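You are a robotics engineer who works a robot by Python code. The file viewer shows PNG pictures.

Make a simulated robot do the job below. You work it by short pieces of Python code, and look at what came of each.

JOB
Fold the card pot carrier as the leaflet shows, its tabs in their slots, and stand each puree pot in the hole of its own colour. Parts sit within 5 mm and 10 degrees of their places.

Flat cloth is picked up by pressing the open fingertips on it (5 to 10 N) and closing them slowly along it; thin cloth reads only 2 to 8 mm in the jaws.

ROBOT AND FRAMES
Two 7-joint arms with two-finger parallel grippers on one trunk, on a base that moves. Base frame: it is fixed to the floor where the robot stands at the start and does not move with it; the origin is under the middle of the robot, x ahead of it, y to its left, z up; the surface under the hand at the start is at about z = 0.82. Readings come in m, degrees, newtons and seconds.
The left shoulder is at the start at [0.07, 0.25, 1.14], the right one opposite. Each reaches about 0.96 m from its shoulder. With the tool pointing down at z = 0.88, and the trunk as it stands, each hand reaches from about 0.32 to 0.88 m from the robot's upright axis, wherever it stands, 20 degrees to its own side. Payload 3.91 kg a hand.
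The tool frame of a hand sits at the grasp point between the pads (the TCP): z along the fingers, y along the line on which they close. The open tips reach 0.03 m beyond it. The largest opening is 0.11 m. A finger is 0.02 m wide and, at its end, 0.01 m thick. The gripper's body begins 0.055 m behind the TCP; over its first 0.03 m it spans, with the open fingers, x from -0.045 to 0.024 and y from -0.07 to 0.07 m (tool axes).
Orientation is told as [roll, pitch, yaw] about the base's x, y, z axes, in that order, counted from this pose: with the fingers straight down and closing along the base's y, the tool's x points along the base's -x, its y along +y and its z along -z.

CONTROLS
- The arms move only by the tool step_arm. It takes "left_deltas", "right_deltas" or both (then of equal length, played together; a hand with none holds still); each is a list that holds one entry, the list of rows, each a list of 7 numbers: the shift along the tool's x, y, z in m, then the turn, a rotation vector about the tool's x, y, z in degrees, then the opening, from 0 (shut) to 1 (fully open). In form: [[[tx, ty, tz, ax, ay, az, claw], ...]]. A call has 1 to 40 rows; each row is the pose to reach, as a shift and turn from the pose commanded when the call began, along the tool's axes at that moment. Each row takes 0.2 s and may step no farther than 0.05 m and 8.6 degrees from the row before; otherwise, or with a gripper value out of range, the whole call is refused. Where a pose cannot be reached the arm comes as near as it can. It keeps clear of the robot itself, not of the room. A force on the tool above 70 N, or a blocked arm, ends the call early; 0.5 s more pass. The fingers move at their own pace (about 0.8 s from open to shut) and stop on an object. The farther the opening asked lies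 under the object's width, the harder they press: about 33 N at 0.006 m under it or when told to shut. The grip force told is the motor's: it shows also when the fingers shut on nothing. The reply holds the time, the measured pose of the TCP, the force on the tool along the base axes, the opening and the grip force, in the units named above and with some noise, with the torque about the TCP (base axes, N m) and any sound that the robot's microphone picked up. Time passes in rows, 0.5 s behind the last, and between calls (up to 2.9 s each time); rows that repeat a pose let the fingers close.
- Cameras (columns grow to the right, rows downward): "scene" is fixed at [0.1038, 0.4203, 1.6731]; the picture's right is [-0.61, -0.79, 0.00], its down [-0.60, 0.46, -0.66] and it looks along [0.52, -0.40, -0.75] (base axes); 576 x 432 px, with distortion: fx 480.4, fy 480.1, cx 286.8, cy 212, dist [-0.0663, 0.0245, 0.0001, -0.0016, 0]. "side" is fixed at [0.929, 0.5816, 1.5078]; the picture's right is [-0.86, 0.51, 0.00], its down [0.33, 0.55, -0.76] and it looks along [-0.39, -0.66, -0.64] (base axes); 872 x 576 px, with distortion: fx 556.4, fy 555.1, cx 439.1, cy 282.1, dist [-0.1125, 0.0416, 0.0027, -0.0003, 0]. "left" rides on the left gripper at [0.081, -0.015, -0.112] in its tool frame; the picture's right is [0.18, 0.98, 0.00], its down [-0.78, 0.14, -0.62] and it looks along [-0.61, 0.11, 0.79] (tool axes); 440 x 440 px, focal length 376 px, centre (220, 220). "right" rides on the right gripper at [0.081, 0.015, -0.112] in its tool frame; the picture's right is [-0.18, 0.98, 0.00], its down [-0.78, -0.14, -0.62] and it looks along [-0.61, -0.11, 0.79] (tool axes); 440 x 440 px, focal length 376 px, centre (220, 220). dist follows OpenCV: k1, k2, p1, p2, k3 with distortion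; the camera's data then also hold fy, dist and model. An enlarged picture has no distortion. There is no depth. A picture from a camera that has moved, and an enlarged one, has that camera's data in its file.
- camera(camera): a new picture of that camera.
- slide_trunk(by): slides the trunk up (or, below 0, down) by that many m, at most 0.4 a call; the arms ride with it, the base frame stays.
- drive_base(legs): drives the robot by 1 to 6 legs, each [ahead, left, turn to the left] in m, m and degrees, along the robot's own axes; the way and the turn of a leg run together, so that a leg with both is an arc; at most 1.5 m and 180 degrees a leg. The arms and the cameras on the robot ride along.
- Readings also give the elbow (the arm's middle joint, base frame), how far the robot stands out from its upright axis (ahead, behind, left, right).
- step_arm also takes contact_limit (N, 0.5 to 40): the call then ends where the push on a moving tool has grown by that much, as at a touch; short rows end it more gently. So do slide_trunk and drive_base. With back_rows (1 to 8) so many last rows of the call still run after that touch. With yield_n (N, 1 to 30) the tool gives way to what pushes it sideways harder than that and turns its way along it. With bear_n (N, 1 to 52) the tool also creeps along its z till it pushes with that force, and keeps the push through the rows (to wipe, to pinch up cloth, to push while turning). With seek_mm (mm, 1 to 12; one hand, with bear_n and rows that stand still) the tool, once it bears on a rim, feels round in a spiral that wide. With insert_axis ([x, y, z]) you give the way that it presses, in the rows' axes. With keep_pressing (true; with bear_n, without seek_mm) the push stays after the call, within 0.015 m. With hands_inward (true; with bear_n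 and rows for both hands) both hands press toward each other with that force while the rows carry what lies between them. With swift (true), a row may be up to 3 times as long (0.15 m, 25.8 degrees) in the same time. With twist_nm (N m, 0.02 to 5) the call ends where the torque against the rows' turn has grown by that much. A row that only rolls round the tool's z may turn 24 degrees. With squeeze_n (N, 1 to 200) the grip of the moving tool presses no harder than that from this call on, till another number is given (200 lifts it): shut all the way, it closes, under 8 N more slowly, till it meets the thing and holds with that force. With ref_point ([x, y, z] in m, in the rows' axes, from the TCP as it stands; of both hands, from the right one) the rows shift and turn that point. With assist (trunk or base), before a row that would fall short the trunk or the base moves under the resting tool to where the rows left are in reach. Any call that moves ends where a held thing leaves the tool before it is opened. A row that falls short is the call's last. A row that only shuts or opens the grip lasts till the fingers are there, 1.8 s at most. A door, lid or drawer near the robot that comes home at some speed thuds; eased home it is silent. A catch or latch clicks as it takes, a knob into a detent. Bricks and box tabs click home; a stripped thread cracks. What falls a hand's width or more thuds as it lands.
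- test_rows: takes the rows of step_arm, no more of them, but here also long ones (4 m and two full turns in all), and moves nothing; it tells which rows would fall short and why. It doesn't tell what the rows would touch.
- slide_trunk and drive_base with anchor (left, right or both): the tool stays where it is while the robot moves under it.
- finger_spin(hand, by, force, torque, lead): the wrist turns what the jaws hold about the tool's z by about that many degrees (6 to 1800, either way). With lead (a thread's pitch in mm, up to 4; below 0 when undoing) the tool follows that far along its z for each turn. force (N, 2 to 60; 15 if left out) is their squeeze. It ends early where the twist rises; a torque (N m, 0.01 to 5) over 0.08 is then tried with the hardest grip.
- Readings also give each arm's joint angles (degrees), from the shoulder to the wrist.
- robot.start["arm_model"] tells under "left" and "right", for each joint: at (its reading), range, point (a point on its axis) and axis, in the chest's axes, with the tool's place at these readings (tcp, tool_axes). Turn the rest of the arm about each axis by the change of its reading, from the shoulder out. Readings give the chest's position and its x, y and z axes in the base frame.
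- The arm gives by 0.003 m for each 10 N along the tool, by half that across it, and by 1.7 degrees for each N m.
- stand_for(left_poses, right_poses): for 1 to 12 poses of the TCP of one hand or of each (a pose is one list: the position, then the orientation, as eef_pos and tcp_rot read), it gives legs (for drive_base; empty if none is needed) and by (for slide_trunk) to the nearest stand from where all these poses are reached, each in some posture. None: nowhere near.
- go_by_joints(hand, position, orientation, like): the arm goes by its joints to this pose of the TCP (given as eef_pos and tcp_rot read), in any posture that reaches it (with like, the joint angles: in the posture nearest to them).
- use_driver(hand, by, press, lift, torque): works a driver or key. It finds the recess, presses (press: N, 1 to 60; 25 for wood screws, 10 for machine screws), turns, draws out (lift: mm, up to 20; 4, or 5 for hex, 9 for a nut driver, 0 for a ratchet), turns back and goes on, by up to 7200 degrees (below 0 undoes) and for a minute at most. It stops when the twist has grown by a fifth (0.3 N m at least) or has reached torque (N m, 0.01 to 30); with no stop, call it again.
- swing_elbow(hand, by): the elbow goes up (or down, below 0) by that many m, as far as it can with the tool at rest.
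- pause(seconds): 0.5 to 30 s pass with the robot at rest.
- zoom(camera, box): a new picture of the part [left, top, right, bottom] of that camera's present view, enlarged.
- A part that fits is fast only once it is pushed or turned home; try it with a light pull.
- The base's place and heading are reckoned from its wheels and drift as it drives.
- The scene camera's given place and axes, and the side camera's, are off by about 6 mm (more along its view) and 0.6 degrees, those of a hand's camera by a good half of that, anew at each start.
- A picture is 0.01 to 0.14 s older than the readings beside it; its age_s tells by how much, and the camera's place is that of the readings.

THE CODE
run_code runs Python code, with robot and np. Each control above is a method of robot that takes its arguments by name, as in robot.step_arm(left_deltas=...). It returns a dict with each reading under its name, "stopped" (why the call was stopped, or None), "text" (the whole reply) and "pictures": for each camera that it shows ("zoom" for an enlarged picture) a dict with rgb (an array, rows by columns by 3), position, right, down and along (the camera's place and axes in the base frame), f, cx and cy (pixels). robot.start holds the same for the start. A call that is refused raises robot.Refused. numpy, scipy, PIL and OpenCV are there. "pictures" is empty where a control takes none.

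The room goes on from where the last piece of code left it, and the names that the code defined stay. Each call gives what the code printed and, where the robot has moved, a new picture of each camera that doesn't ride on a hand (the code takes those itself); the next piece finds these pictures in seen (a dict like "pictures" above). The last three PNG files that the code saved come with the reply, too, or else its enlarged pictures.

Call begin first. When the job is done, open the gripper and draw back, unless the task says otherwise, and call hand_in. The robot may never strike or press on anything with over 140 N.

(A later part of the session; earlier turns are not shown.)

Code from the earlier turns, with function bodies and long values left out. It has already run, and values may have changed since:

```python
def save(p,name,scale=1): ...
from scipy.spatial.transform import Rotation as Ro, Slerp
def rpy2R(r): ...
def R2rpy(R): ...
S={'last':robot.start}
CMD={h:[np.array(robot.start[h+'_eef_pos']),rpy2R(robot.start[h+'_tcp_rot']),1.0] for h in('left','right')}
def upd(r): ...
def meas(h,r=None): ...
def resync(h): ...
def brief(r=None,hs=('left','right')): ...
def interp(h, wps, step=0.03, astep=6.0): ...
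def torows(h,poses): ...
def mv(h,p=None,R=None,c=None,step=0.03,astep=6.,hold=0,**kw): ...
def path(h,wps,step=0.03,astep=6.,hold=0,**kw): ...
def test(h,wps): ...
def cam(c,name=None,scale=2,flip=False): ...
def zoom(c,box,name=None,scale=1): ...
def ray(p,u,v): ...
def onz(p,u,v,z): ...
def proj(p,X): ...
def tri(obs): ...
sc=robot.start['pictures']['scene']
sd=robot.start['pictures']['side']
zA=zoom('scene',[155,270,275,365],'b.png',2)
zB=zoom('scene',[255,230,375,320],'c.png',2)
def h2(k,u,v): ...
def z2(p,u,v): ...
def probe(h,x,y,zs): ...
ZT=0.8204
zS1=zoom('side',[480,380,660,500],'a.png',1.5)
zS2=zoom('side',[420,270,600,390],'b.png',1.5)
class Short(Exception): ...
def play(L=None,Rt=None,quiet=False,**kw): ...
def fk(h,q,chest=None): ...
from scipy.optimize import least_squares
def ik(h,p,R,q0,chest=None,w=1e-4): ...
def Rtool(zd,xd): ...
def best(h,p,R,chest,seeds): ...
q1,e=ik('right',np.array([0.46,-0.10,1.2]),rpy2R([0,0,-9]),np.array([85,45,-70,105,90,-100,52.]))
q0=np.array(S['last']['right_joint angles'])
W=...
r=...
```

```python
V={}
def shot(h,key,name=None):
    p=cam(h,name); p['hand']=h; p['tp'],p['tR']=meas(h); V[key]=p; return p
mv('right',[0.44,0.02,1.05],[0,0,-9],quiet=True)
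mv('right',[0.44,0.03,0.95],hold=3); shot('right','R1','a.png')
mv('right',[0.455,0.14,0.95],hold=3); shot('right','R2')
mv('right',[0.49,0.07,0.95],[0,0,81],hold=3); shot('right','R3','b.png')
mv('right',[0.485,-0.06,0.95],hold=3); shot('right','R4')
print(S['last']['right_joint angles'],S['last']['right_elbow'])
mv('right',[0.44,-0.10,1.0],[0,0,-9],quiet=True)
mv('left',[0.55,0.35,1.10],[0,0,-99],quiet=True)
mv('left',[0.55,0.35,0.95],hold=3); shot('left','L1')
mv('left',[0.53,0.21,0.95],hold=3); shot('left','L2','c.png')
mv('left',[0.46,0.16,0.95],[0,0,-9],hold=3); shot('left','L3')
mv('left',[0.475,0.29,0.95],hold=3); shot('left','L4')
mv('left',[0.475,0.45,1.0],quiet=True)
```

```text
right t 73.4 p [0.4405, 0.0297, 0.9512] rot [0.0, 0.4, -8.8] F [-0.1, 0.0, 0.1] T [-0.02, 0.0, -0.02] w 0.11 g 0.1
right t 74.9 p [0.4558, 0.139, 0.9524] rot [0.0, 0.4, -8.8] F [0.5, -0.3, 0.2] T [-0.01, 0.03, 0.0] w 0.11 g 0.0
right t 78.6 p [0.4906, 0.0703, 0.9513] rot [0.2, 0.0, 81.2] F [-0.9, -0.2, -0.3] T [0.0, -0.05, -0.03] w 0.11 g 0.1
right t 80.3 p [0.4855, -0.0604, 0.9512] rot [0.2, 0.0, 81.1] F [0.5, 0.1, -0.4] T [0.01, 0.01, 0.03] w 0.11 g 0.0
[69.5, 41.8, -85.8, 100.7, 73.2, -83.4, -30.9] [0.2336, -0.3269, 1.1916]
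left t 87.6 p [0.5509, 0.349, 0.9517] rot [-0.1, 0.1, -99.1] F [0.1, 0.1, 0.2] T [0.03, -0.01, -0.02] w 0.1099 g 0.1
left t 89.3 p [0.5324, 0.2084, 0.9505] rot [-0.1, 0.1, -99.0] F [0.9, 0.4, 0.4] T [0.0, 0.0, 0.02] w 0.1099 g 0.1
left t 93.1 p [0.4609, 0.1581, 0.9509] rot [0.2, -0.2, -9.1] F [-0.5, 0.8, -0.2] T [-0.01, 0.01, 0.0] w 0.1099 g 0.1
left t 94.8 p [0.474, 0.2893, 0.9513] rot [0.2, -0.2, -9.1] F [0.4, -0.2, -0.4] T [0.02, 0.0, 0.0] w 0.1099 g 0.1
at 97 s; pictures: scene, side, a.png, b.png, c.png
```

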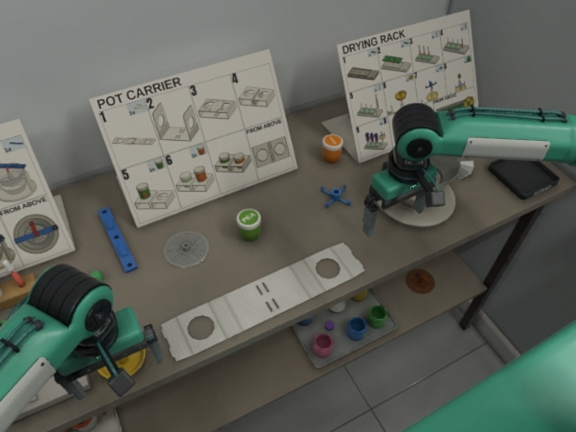

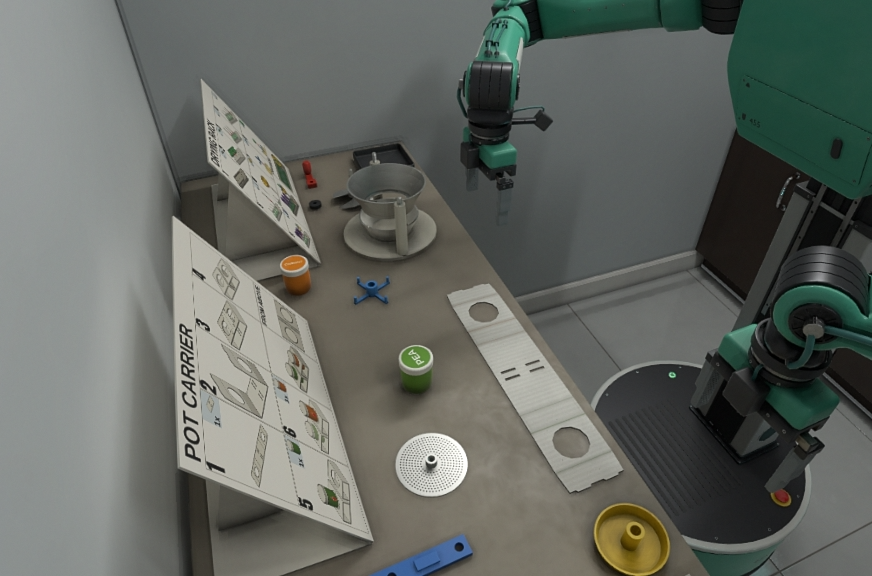

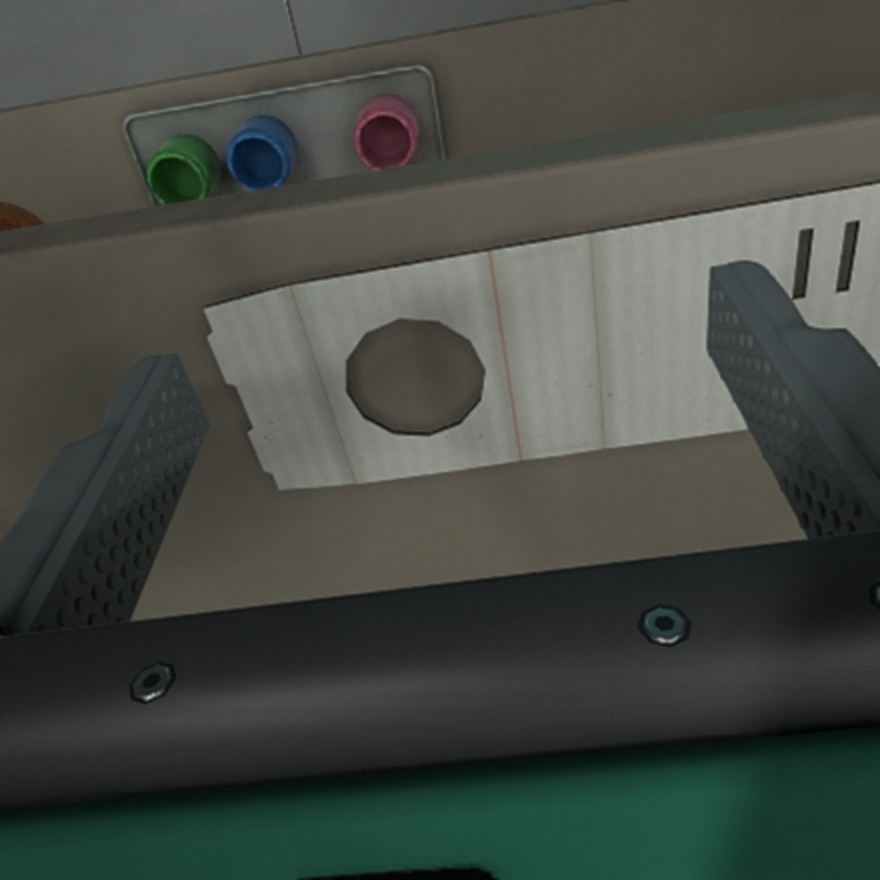

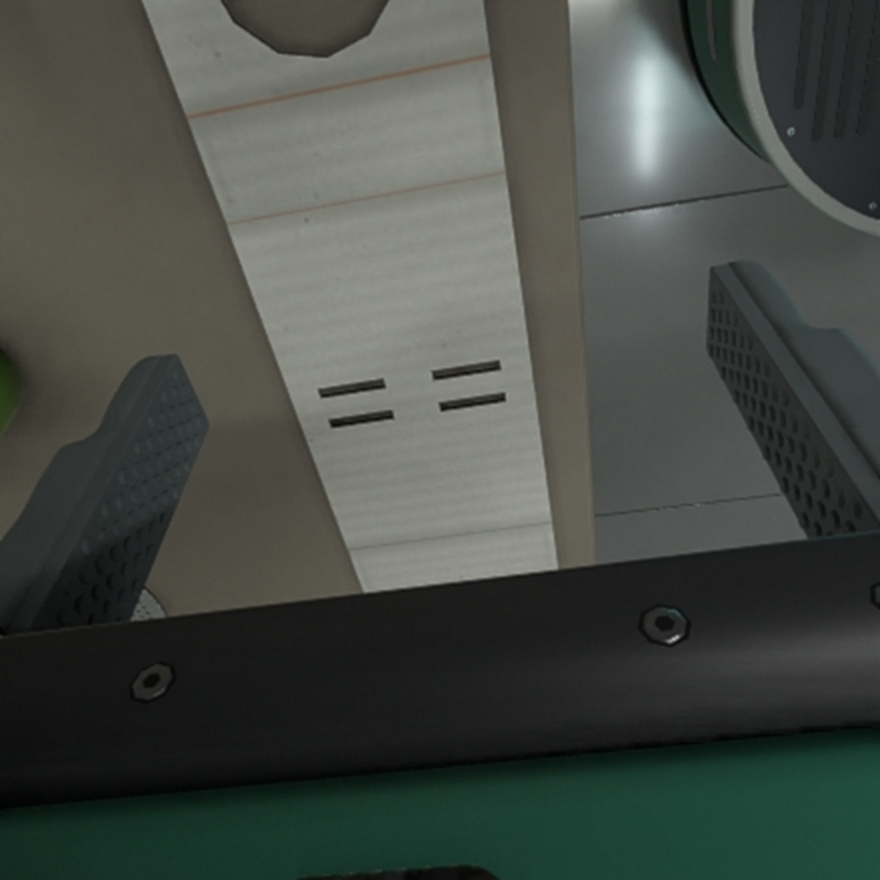

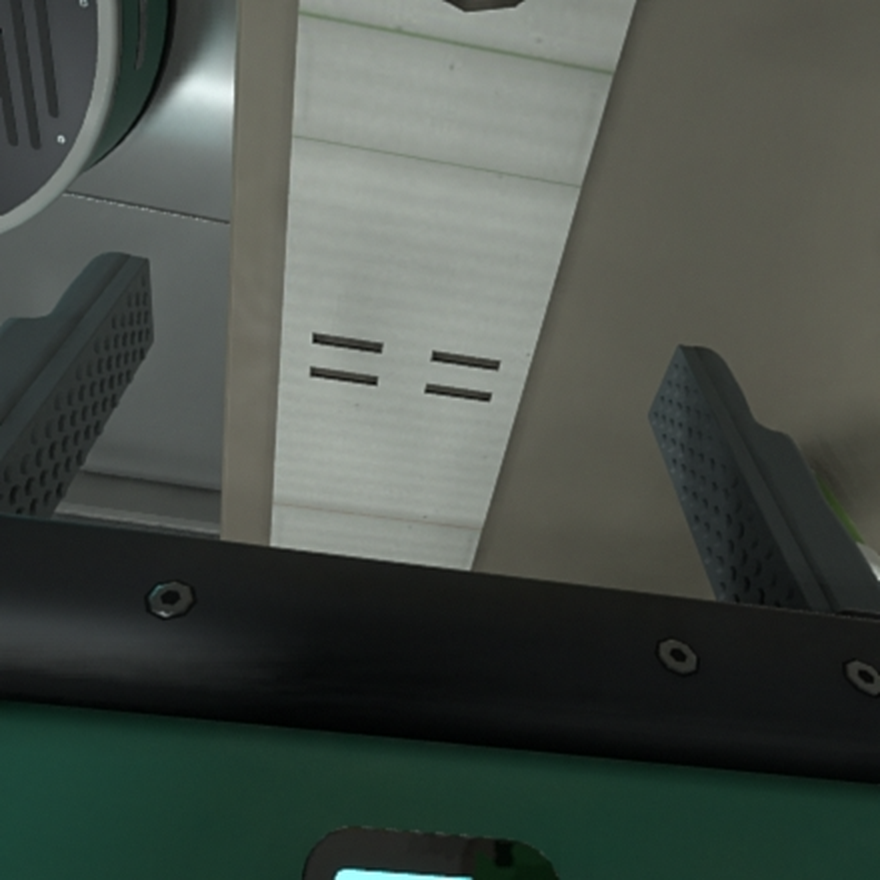

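```python
TH=0.0026
def mod(g):
    W,B,H,T,I,We,ss,sw=g; d={}
    for sd_,sg in(('L',1),('R',-1)):
        for nf,q in(('n',-1),('f',1)):
            for i,(s,w) in enumerate([(B,W),(B+H,W),(B+H+T,W),(B+H+T+I,We)]): d[f'{sd_}{i+1}{nf}']=(sg*s,q*w/2)
            d[f's{sd_}{nf}']=(sg*ss,q*sw)
    return d
def c2b(pose,s,w,z):
    cx,cy,a=pose; a=np.radians(a); ew=np.array([np.cos(a),np.sin(a),0]); es=np.array([-np.sin(a),np.cos(a),0])
    return np.array([cx,cy,ZT])+es*s+ew*w+np.array([0,0,z])
def corr(p,d):
    q=dict(p); Rc=np.stack([p['right'],p['down'],p['along']],1); U,_,Vt=np.linalg.svd(Rc); Rc=U@Vt
    q['position']=np.array(p['position'])+Rc@d[:3]; R2=Rc@Ro.from_rotvec(d[3:6]).as_matrix()
    q['right'],q['down'],q['along']=R2.T; return q
OBS=[(zS1,'side',1.5,dict(L1f=(291,251),L1n=(659,121),L2f=(368,377),L2n=(746,238),L3f=(546,659),L3n=(938,503),L4f=(647,797),L4n=(1024,641))),
(zS2,'side',1.5,dict(R1f=(408,541),R1n=(753,435),R2f=(347,444),R2n=(687,344),R3f=(236,262),R3n=(562,171),R4f=(197,180),R4n=(498,97),sRf=(636,722),sLf=(667,769),sRn=(810,665),sLn=(842.5,711))),
(zA,'scene',2,dict(L1f=(658,230),L1n=(832,553),L2f=(521,291),L2n=(689,623),L3f=(226,425),L3n=(381,773),L4f=(88,499),L4n=(228,833))),
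(zB,'scene',2,dict(R1f=(330,342),R1n=(539,653),R2f=(460,284),R2n=(672,587),R3f=(719,166),R3n=(940,457),R4f=(842,122),R4n=(1051,391))),
(V['R1'],'right',2,dict(R1n=(591,234),R1f=(605,450),R2n=(491,251),R2f=(521,460),R3n=(291,285),R3f=(356,484),R4n=(204,308),R4f=(279,489))),
(V['R3'],'right',2,dict(R2f=(188,117),R2n=(490,56),R1f=(228,223),R1n=(504,172),L1f=(349,549),L1n=(552,522),sRf=(352,388),sLf=(361,419),sRn=(466,370),sLn=(472,402))),
(V['L2'],'left',2,dict(L2n=(299,13),L2f=(613,72),L1n=(292,136),L1f=(580,186),R1n=(273,505),R1f=(483,529),sLn=(347,343),sLf=(465,361),sRn=(344,376),sRf=(458,393)))]
CN=['left','right','scene','side']
def res(x,OBS=OBS):
    pose=x[:3];g=x[3:11];d={c:x[11+6*i:17+6*i] for i,c in enumerate(CN)};m=mod(g);r=[]
    for p,c,sca,o in OBS:
        X=np.array([c2b(pose,*m[k],TH) for k in o]); uv=proj(corr(p,d[c]),X)
        r.append(((uv+.5)*sca-.5-np.array(list(o.values()))).ravel()/1.0)
    for c in CN:
        k=1 if c in('left','right') else 3
        r.append(d[c][:3]/(0.003*k)); r.append(d[c][3:]/(0.006*k))
    return np.concatenate(r)
x0=np.r_[0.5287,0.1368,-8.8,0.091,0.0768,0.034,0.07,0.033,0.087,0.0072,0.022,np.zeros(24)]
s=least_squares(res,x0,x_scale=np.r_[.001,.001,.3,np.ones(32)*.001]);X1=s.x;print(X1[:11]);print(X1[11:].reshape(4,6));print(np.std(s.fun))
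save(V['L1'],'a.png',2);save(V['L3'],'b.png',2);save(V['R2'],'c.png',2)
```

```text
[ 0.5267  0.141  -8.5102  0.0916  0.0774  0.0338  0.0697  0.0322  0.0859  0.0073  0.022 ]
[[ 0.0044 -0.0002  0.0011  0.0034  0.0066  0.003 ]
 [-0.0004 -0.0021  0.0028  0.0033  0.0003 -0.0036]
 [-0.0028  0.0045 -0.0099 -0.0018  0.007  -0.0049]
 [-0.004   0.0035  0.0025 -0.0032 -0.01    0.002 ]]
0.6601246960120105
at 97 s; pictures: a.png, b.png, c.png
```

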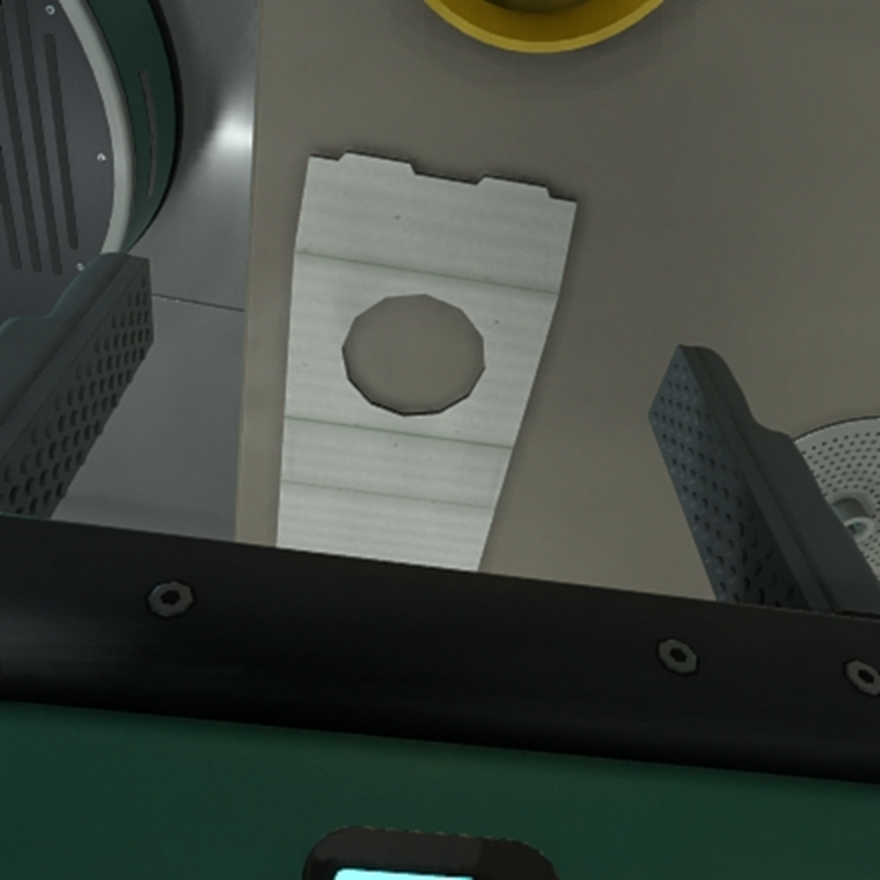

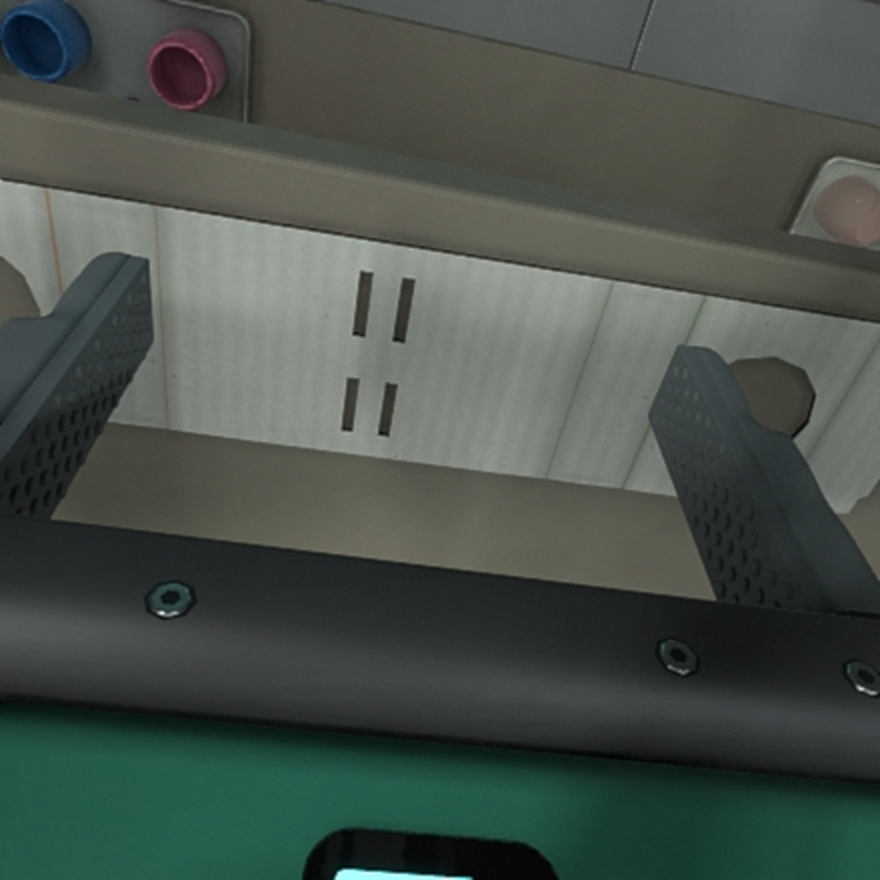

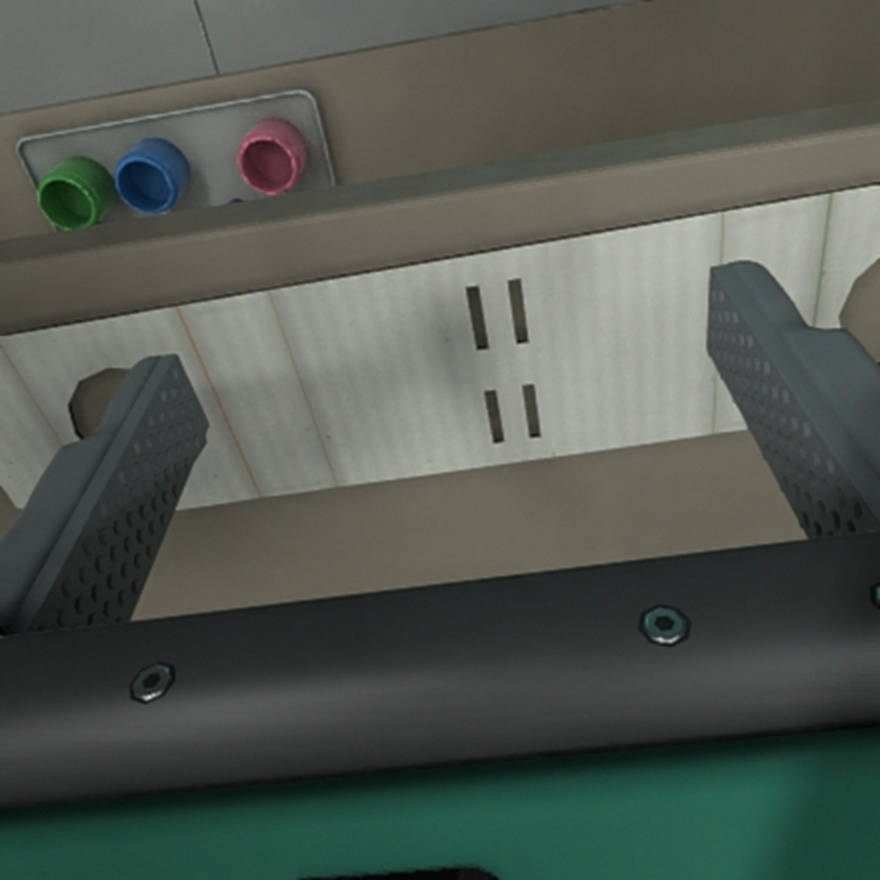

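```python
OBS+= [(V['L1'],'left',2,dict(L4n=(309,156),L4f=(576,203),L3n=(296,251),L3f=(557,295),L2n=(284,417),L2f=(513,447),L1n=(281,481),L1f=(497,507))),
(V['L3'],'left',2,dict(R2n=(47,188),R1n=(156,206),R1f=(168,428),L1n=(613,281),L1f=(547,478),L2n=(706,296),L2f=(623,488),sRn=(363,303.5),sLn=(403.5,310.5),sRf=(350,405),sLf=(388,409.5))),
(V['R2'],'right',2,dict(R2n=(178,307),R2f=(260,497),R1n=(269,291),R1f=(337,487),L1n=(723,213),L1f=(714,434),L2n=(831,193),sRn=(478,318),sLn=(518,311),sRf=(494.5,416),sLf=(532,411)))]
FT={'left':(V['L1'],[(148,259),(153,337),(681,345),(648,414)]),'right':(V['R1'],[(177,355),(209,426),(711,267),(707,353)])}
def res2(x):
    r=[res(x[:35],OBS)]; hw,tz,hy=x[35:38]
    for i,c in enumerate(('left','right')):
        p,uv=FT[c]; X=np.array([p['tp']+p['tR']@np.array([a*hw,b*hy,tz]) for a,b in((1,-1),(-1,-1),(1,1),(-1,1))])
        r.append(((proj(corr(p,x[11+6*i:17+6*i]),X)+.5)*2-.5-np.array(uv)).ravel()/2)
    r.append([(tz-0.03)/0.001,(hy-0.055)/0.0005])
    return np.concatenate(r)
s=least_squares(res2,np.r_[X1,0.01,0.03,0.055],x_scale=np.r_[.001,.001,.3,np.ones(35)*.001]);X2=s.x;print(X2[:11]);print(X2[11:35].reshape(4,6),X2[35:]);print(np.std(s.fun),s.fun[-18:])
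POSE=X2[:3].copy();G=X2[3:11].copy();DC={c:X2[11+6*i:17+6*i] for i,c in enumerate(CN)}
def b2c(X,pose=None):
    cx,cy,a=POSE if pose is None else pose; a=np.radians(a); ew=np.array([np.cos(a),np.sin(a),0]); es=np.array([-np.sin(a),np.cos(a),0]); D=np.array(X)-np.array([cx,cy,ZT])
    return np.array([D@es,D@ew,D[2]])
def px(p,c,sca,u,v): return (corr(p,DC[c]),(u+.5)/sca-.5,(v+.5)/sca-.5)
for uv in[(688,781),(706,792),(794,755),(795,738),(883,701),(901,710),(986,675),(987,659),(1024,641)]: print('tab',b2c(onz(*px(zS1,'side',1.5,*uv),ZT+TH)))
for uv in[(580,732),(684,698),(692,712),(588,746),(610,779),(715,745),(724,759),(619,794)]: print('slot',b2c(onz(*px(zS2,'side',1.5,*uv),ZT+TH)))
for uv in[(517,421),(784,455),(645,327),(656,554)]: print('hole',b2c(onz(*px(zS1,'side',1.5,*uv),ZT+TH)))
for k,c,uv in[('L1','left',(258,10)),('L1','left',(237,530)),('R3','right',(568,10)),('R3','right',(595,550))]: print('edge',b2c(onz(*px(V[k],c,2,*uv),ZT)))
print('thick',[ (proj(corr(zS1,DC['side']),c2b(POSE,0.2131,0.043,z))[0]+.5)*1.5-.5 for z in (TH,0)])
```

```text
[ 0.5262  0.1405 -8.6248  0.0913  0.0771  0.0337  0.0694  0.0322  0.0857  0.0073  0.0219]
[[ 0.0039  0.0021  0.0012  0.0077  0.0053  0.0031]
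 [ 0.0001 -0.0026  0.0032  0.0041 -0.0012 -0.0023]
 [-0.0022  0.006  -0.0063 -0.001   0.0075 -0.0029]
 [-0.0053  0.0031  0.0065 -0.0036 -0.0077  0.003 ]] [0.0095 0.0291 0.0556]
0.9412713689341087 [-1.5664 -0.9384 -1.6122  1.5113 -0.878  -0.3929  0.2676  0.6226  1.3277 -0.363   1.2785 -0.9175 -0.6714  1.2153 -0.4232 -1.1699 -0.9073  1.152 ]
tab [0.2123 0.0338 0.0026]
tab [0.2155 0.0319 0.0026]
tab [0.2154 0.0122 0.0026]
tab [0.2125 0.0101 0.0026]
tab [ 0.2124 -0.01    0.0026]
tab [ 0.2153 -0.0121  0.0026]
tab [ 0.2153 -0.0316  0.0026]
tab [ 0.2126 -0.0338  0.0026]
tab [ 0.2121 -0.0428  0.0026]
slot [-0.0097  0.0347  0.0026]
slot [-0.0097  0.0087  0.0026]
slot [-0.0054  0.009   0.0026]
slot [-0.0054  0.0349  0.0026]
slot [0.0048 0.0347 0.0026]
slot [0.0049 0.0088 0.0026]
slot [0.0092 0.0089 0.0026]
slot [0.0093 0.0348 0.0026]
hole [0.1317 0.0229 0.0026]
hole [ 0.1592 -0.0232  0.0026]
hole [ 0.1221 -0.0137  0.0026]
hole [0.1687 0.0132 0.0026]
edge [ 0.2496 -0.0603  0.    ]
edge [ 0.0431 -0.064   0.    ]
edge [-0.1179 -0.0689  0.    ]
edge [ 0.0999 -0.0637  0.    ]
thick [array([648.3043, 801.8177]), array([646.2668, 808.8598])]
at 97 s; pictures: none, as the robot has not moved
```

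```python
W_,B_,H_,T_,I_=G[:5]
ez=np.array([0,0,1.])
def axes():
    a=np.radians(POSE[2]); return np.array([-np.sin(a),np.cos(a),0]),np.array([np.cos(a),np.sin(a),0])
def P(s,w,z): return c2b(POSE,s,w,z)
def Rfront(pit):
    es,ew=axes();p=np.radians(pit); return Rtool(np.sin(p)*ew-np.cos(p)*ez,-np.cos(p)*ew-np.sin(p)*ez)
def Rpinch(sg,phi):
    # sg=+1 left wing, -1 right wing; camera on the outer side; phi>0: hand leans inward
    es,ew=axes();p=np.radians(phi); o=sg*es
    return Rtool(np.sin(p)*o-np.cos(p)*ez,np.cos(p)*o+np.sin(p)*ez)
def holdpose(s,w,z,pit):
    R=Rfront(pit); return P(s,w,z)-R@np.array([0.01,0,0.03]),R
def down(h,F=6,maxd=0.012):
    r=mv(h,CMD[h][0]-[0,0,maxd],step=0.002,contact_limit=2.5,quiet=True)
    for i in range(6):
        r=mv(h,hold=3,quiet=True); f=r[h+'_contact_force'][2]
        if f>F-1: break
        mv(h,CMD[h][0]-[0,0,min(0.002,(F-f)/3000+0.0002)],quiet=True)
    brief(r,(h,)); return r
p,R=holdpose(-0.035,-0.028,0.05,55)
test('right',[(p+[0,0,0.05],R,0),(p,R,0),(p-[0,0,0.05],R,0)])
mv('right',p+[0,0,0.05],R,0.0); print(S['last']['right_joint angles'],S['last']['right_elbow'])
mv('right',holdpose(-0.035,-0.028,0.012,55)[0],hold=2)
down('right',7,0.016)
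cam('right','a.png')
```

```text
every row is in reach
right t 99.2 p [0.4727, 0.1128, 0.9462] rot [-0.3, -54.9, -8.6] F [-0.1, 0.0, 0.1] T [0.01, -0.01, -0.03] w 0.0002 g 22.4
[55.8, 24.4, -94.9, 115.5, -1.2, -91.0, 94.1] [0.2642, -0.23, 1.0888]
right t 100.3 p [0.4719, 0.1119, 0.8564] rot [-0.3, -54.9, -8.6] F [-0.3, -0.6, 0.5] T [0.02, 0.02, 0.0] w 0.0002 g 22.3
right t 107.3 p [0.4739, 0.1132, 0.8482] rot [-0.1, -55.1, -8.6] F [0.1, -0.2, 8.0] T [-0.04, -0.15, -0.01] w 0.0002 g 23.1
at 107 s; pictures: scene, side, a.png
```

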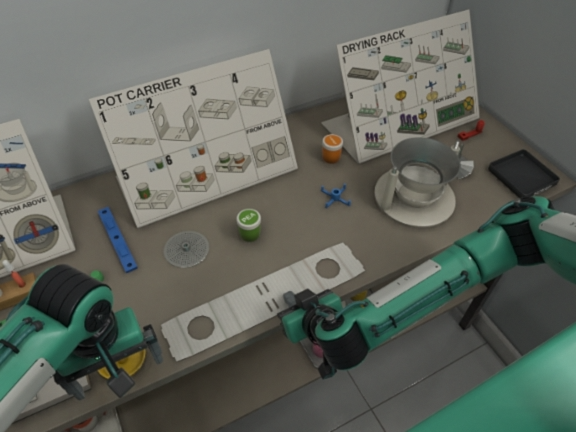

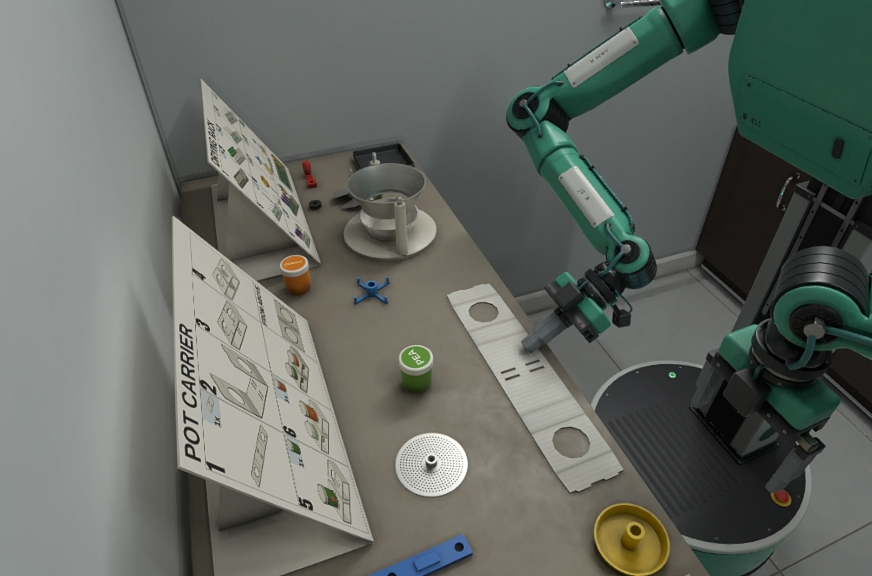

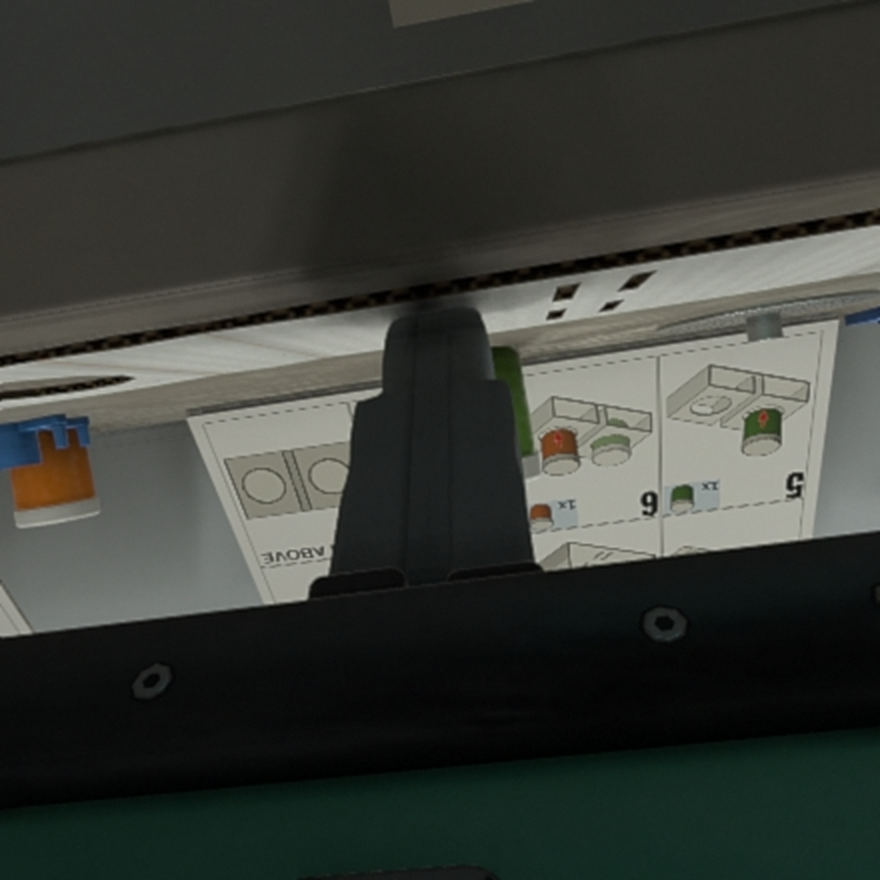

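```python
R=Rpinch(1,0)
mv('left',P(0.1455,0,0.13),R,1.0)
mv('left',P(0.1455,0,0.04),hold=2)
print(b2c(meas('left')[0]))
down('left',2.5,0.016)
print(b2c(meas('left')[0]))
r=mv('left',c=0.0,hold=8,squeeze_n=12); brief()
print(b2c(meas('left')[0]))
cam('left','a.png');zoom('side',[500,380,660,490],'b.png')
```

```text
left t 110.7 p [0.5466, 0.2836, 0.953] rot [0.1, 0.2, -98.9] F [0.4, 0.9, 0.6] T [0.0, 0.0, -0.01] w 0.1099 g 0.0
left t 112.0 p [0.5476, 0.2845, 0.864] rot [0.2, 0.2, -98.7] F [0.2, -0.2, -0.1] T [0.01, 0.02, 0.01] w 0.1099 g 0.0
[ 0.1456 -0.0005  0.0436]
left t 116.3 p [0.5494, 0.2827, 0.8504] rot [-0.1, 0.0, -98.8] F [1.4, -0.3, 1.6] T [-0.01, 0.11, 0.01] w 0.1093 g 0.1
[0.1441 0.0016 0.03  ]
left t 119.5 p [0.549, 0.2829, 0.8505] rot [0.1, 0.0, -98.5] F [0.5, 0.1, 2.4] T [-0.02, -0.02, -0.06] w 0.0911 g 9.6
left t 119.5 p [0.549, 0.2829, 0.8505] rot [0.1, 0.0, -98.5] F [0.5, 0.1, 2.4] T [-0.02, -0.02, -0.06] w 0.0911 g 9.6
right t 119.5 p [0.4733, 0.1127, 0.8485] rot [-0.1, -55.2, -8.7] F [0.3, -0.1, 0.0] T [0.02, 0.0, 0.0] w 0.0002 g 22.7
[0.1442 0.0011 0.0301]
at 120 s; pictures: scene, side, a.png, b.png
```

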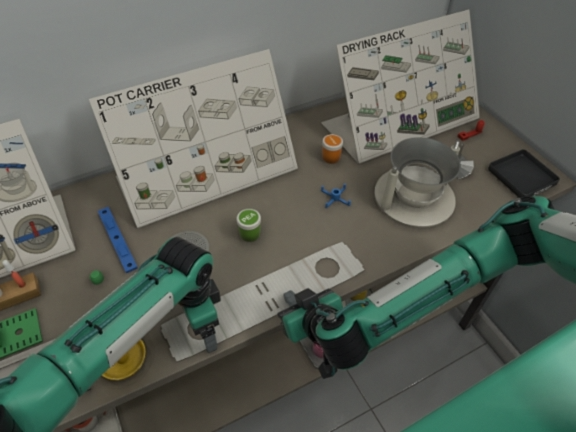

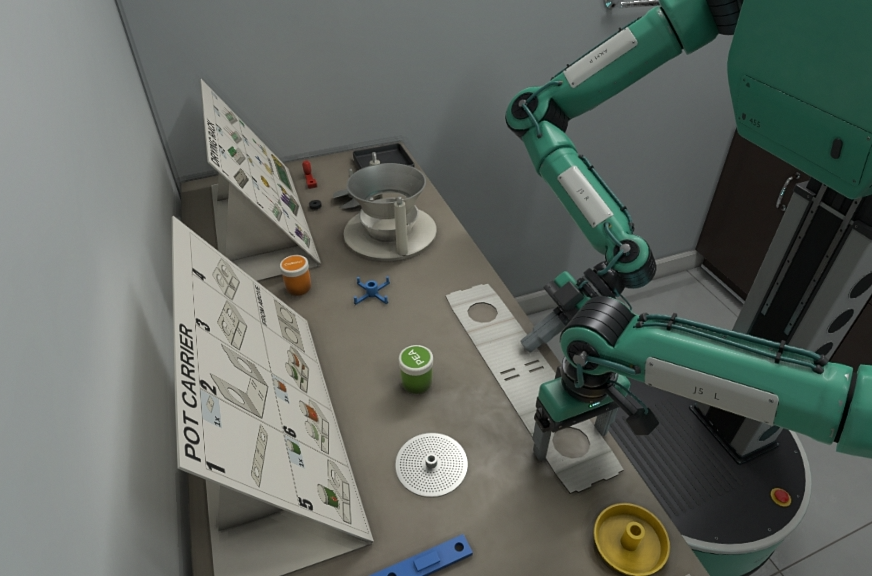

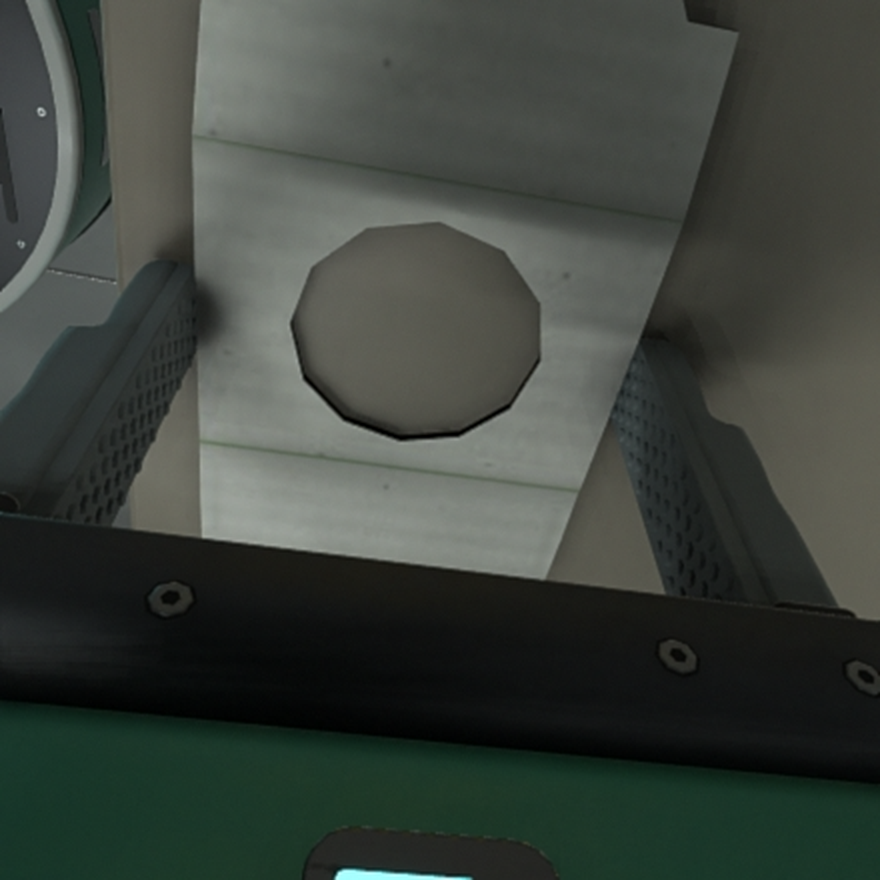

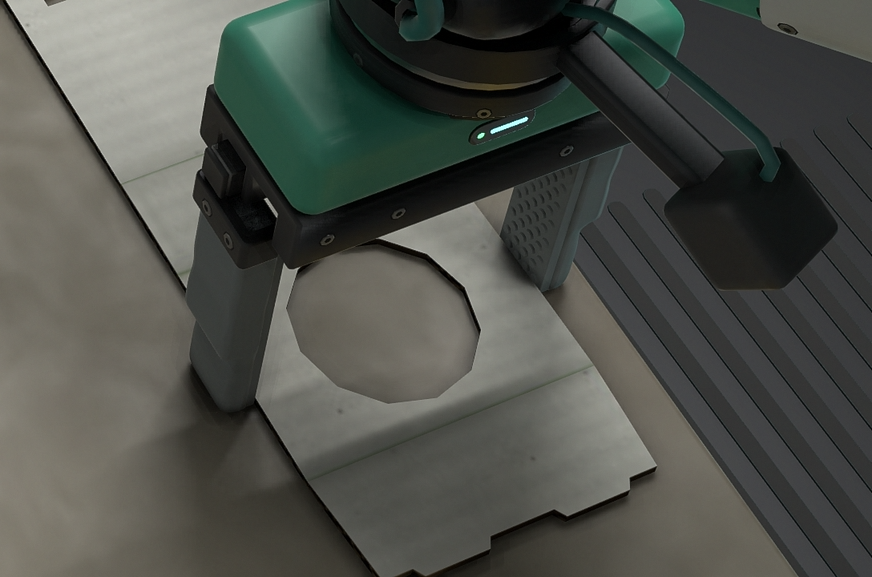

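```python
def press(h,F=8):
    R=CMD[h][1]; ax=R.T@np.array([0,0,-1.])
    r=upd(robot.step_arm(**{h+'_deltas':[[[0,0,0,0,0,0,float(CMD[h][2])]]*8]},bear_n=F,keep_pressing=True,insert_axis=[float(a) for a in ax]))
    brief(r,(h,)); print(r['text'].split('\n')[-1]); return r
try: press('right',8)
except robot.Refused as e: print('refused',e)
```

```text
right t 121.3 p [0.4734, 0.1134, 0.8477] rot [0.0, -55.8, -8.8] F [-0.2, -0.4, 8.3] T [-0.03, -0.16, 0.01] w 0.0002 g 22.9
chest axes: [[0.9872, -0.1596, -0.0028], [0.1596, 0.9872, -0.0005], [0.0029, 0.0001, 1.0]]
at 121 s; pictures: scene, side
```

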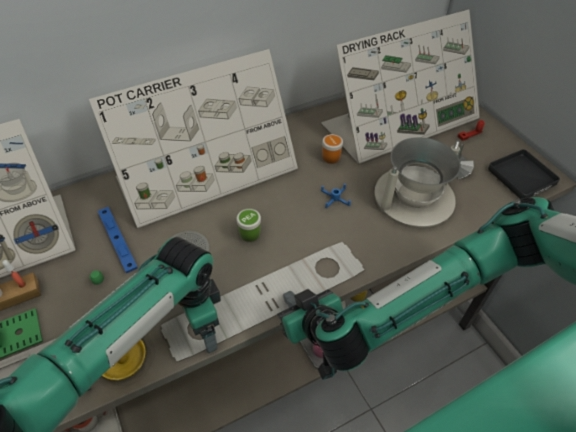

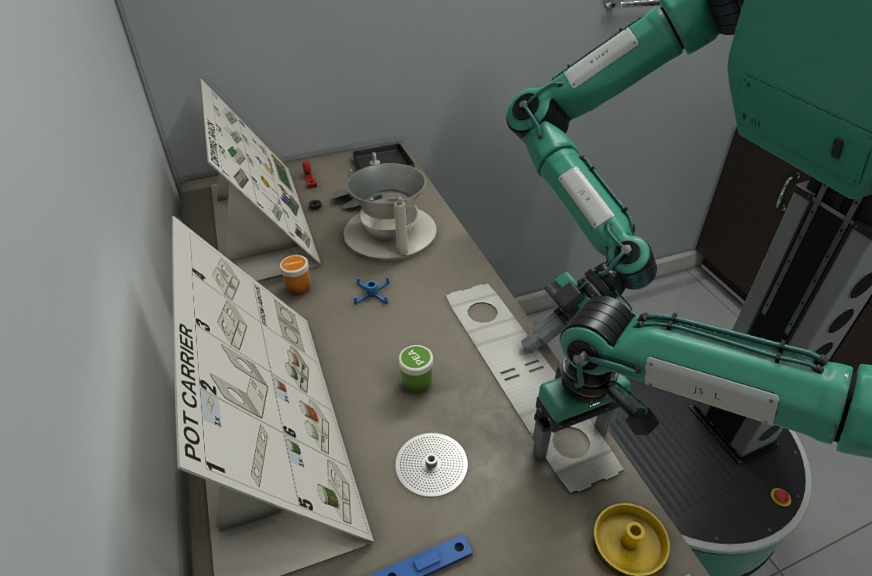

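```python
def arc(h,sg,s,z,dth,st=3.,pose0=None):
    es,ew=axes(); p0,R0_,c=CMD[h] if pose0 is None else pose0; piv=P(sg*s,0,z); n=max(1,int(np.ceil(abs(dth)/st))); out=[]
    for i in range(1,n+1):
        Q=Ro.from_rotvec(ew*sg*np.radians(dth*i/n)).as_matrix(); out.append((piv+Q@(p0-piv),Q@R0_,c))
    return out
def run(h,ps,hold=0,**kw):
    ps=list(ps)+[ps[-1]]*hold
    return play(**{('L' if h=='left' else 'Rt'):ps},**kw)
def st(h,r=None):
    r=r or S['last']; es,ew=axes(); F=np.array(r[h+'_contact_force']);T=np.array(r[h+'_torque']); p,R=meas(h,r)
    o='right' if h=='left' else 'left'
    print(h,'tip',b2c(p+0.03*R[:,2]),'cmdtip',b2c(CMD[h][0]+0.03*CMD[h][1][:,2]),'F(s,w,z)',np.round([F@es,F@ew,F[2]],1),'Tw',round(T@ew,3),'w',r[h+'_width'],'g',r[h+'_grip_force'],'| other F',r[o+'_contact_force'])
mv('left',CMD['left'][0]+[0,0,0.0007],hold=2,quiet=True);st('left')
for k in range(2):
    run('left',arc('left',1,B_,TH/2,10,2.5),hold=3,quiet=True);st('left')
cam('left','a.png');zoom('side',[480,350,660,500],'b.png')
```

```text
left tip [0.1443 0.0013 0.0001] cmdtip [ 0.1451 -0.0011 -0.0006] F(s,w,z) [ 1.5 -0.5  0.5] Tw 0.026 w 0.0911 g 10.1 | other F [-0.2, -0.6, 7.5]
left tip [0.1444 0.0009 0.0109] cmdtip [ 0.1444 -0.0011  0.0112] F(s,w,z) [ 1.6  0.4 -1.1] Tw 0.067 w 0.0911 g 9.8 | other F [-0.3, -0.3, 7.9]
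left tip [ 0.1414 -0.0001  0.0223] cmdtip [ 0.1417 -0.0011  0.0228] F(s,w,z) [ 1.7  0.1 -1.3] Tw 0.116 w 0.0911 g 9.5 | other F [-0.2, -0.2, 7.5]
at 125 s; pictures: scene, side, a.png, b.png
```

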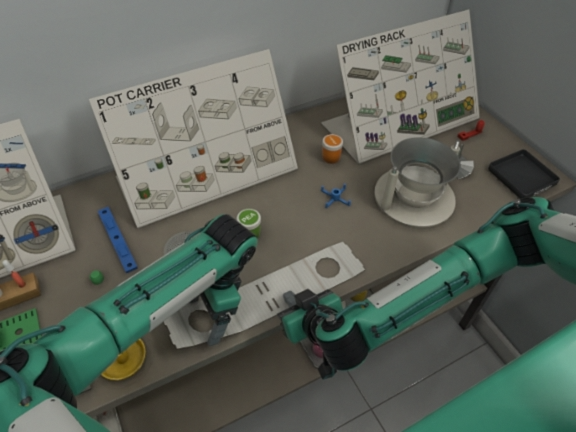

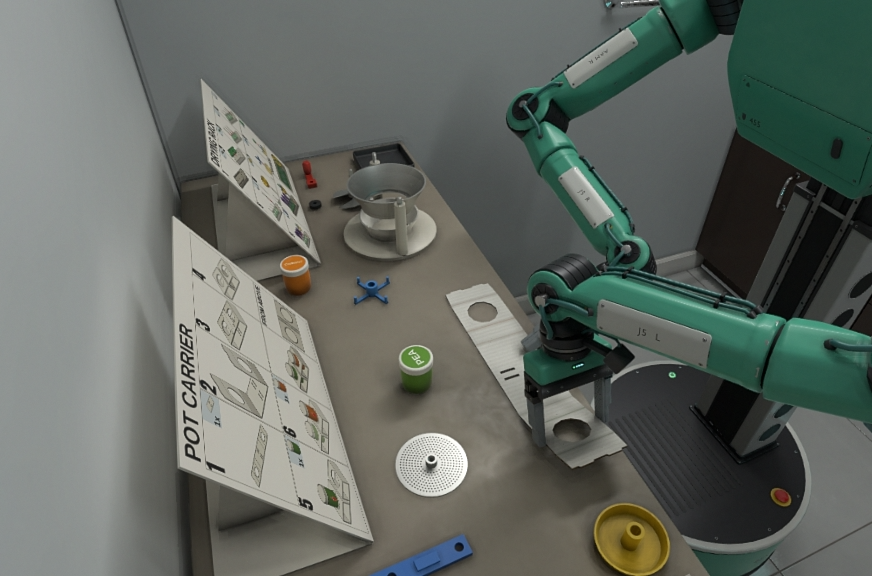

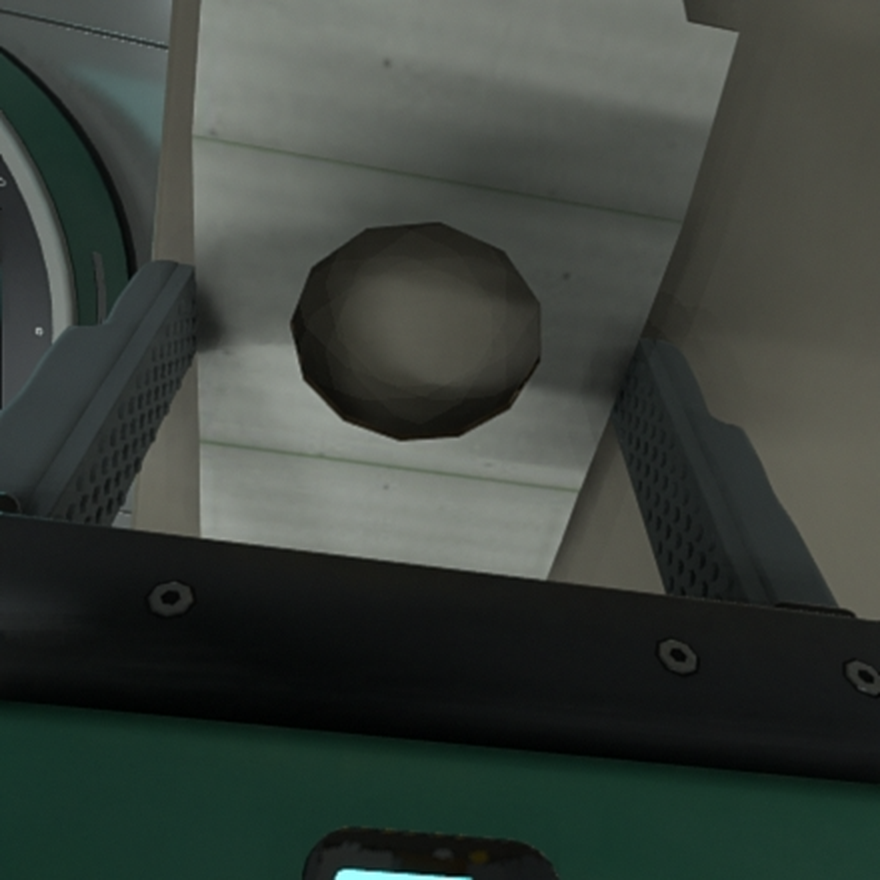

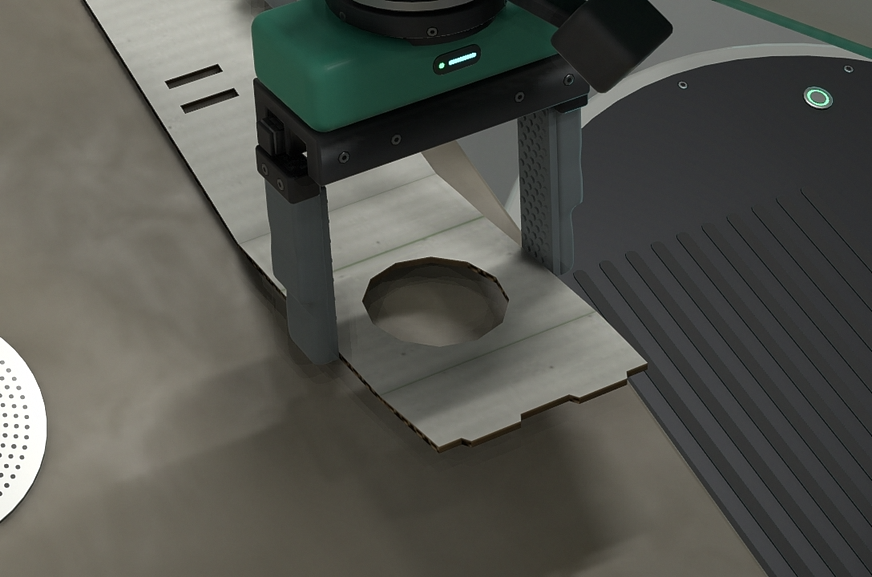

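```python
def Mom(h,sg,s,z,r=None):
    r=r or S['last']; es,ew=axes(); F=np.array(r[h+'_contact_force']);T=np.array(r[h+'_torque']); p,R=meas(h,r)
    return round(float((T+np.cross(p-P(sg*s,0,z),F))@ew*sg),3)
ps=arc('left',1,B_,TH/2,25,2.5)
print(robot.test_rows(left_deltas=[torows('left',ps)])['text'])
for d in(10,10,5):
    run('left',arc('left',1,B_,TH/2,d,2.5),hold=5,quiet=True);st('left');print(Mom('left',1,B_,TH/2))
print(S['last']['left_joint angles'])
a=cam('left','a.png')
mv('left',c=1.0,hold=4);st('left');print(Mom('left',1,B_,TH/2))
cam('left','b.png');zoom('side',[470,330,660,490],'c.png')
```

```text
every row is in reach
left tip [ 0.1354 -0.0008  0.0333] cmdtip [ 0.137  -0.0011  0.0337] F(s,w,z) [ 0.9 -0.1 -2.1] Tw 0.057 w 0.0911 g 9.9 | other F [0.1, 0.3, 8.6]
-0.085
left tip [0.1292 0.0009 0.0449] cmdtip [ 0.1304 -0.0011  0.0436] F(s,w,z) [ 3.   0.4 -0.4] Tw 0.121 w 0.0911 g 9.9 | other F [-0.2, -0.1, 8.5]
-0.091
left tip [ 0.1244 -0.0007  0.0477] cmdtip [ 0.1265 -0.0011  0.0481] F(s,w,z) [ 2.2  0.8 -0.8] Tw 0.109 w 0.0911 g 9.9 | other F [-0.8, 0.6, 7.8]
-0.063
[74.0, 8.4, -109.5, 75.3, 65.9, -108.9, -16.6]
left t 132.7 p [0.5407, 0.243, 0.8888] rot [0.1, 45.4, -98.6] F [0.3, -0.1, 0.1] T [0.02, -0.01, 0.02] w 0.1099 g 0.1
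left tip [ 0.1249 -0.001   0.0473] cmdtip [ 0.1265 -0.0011  0.0481] F(s,w,z) [-0.1  0.3  0.1] Tw 0.021 w 0.1099 g 0.1 | other F [0.2, -0.4, 8.2]
0.028
at 133 s; pictures: scene, side, a.png, b.png, c.png
```

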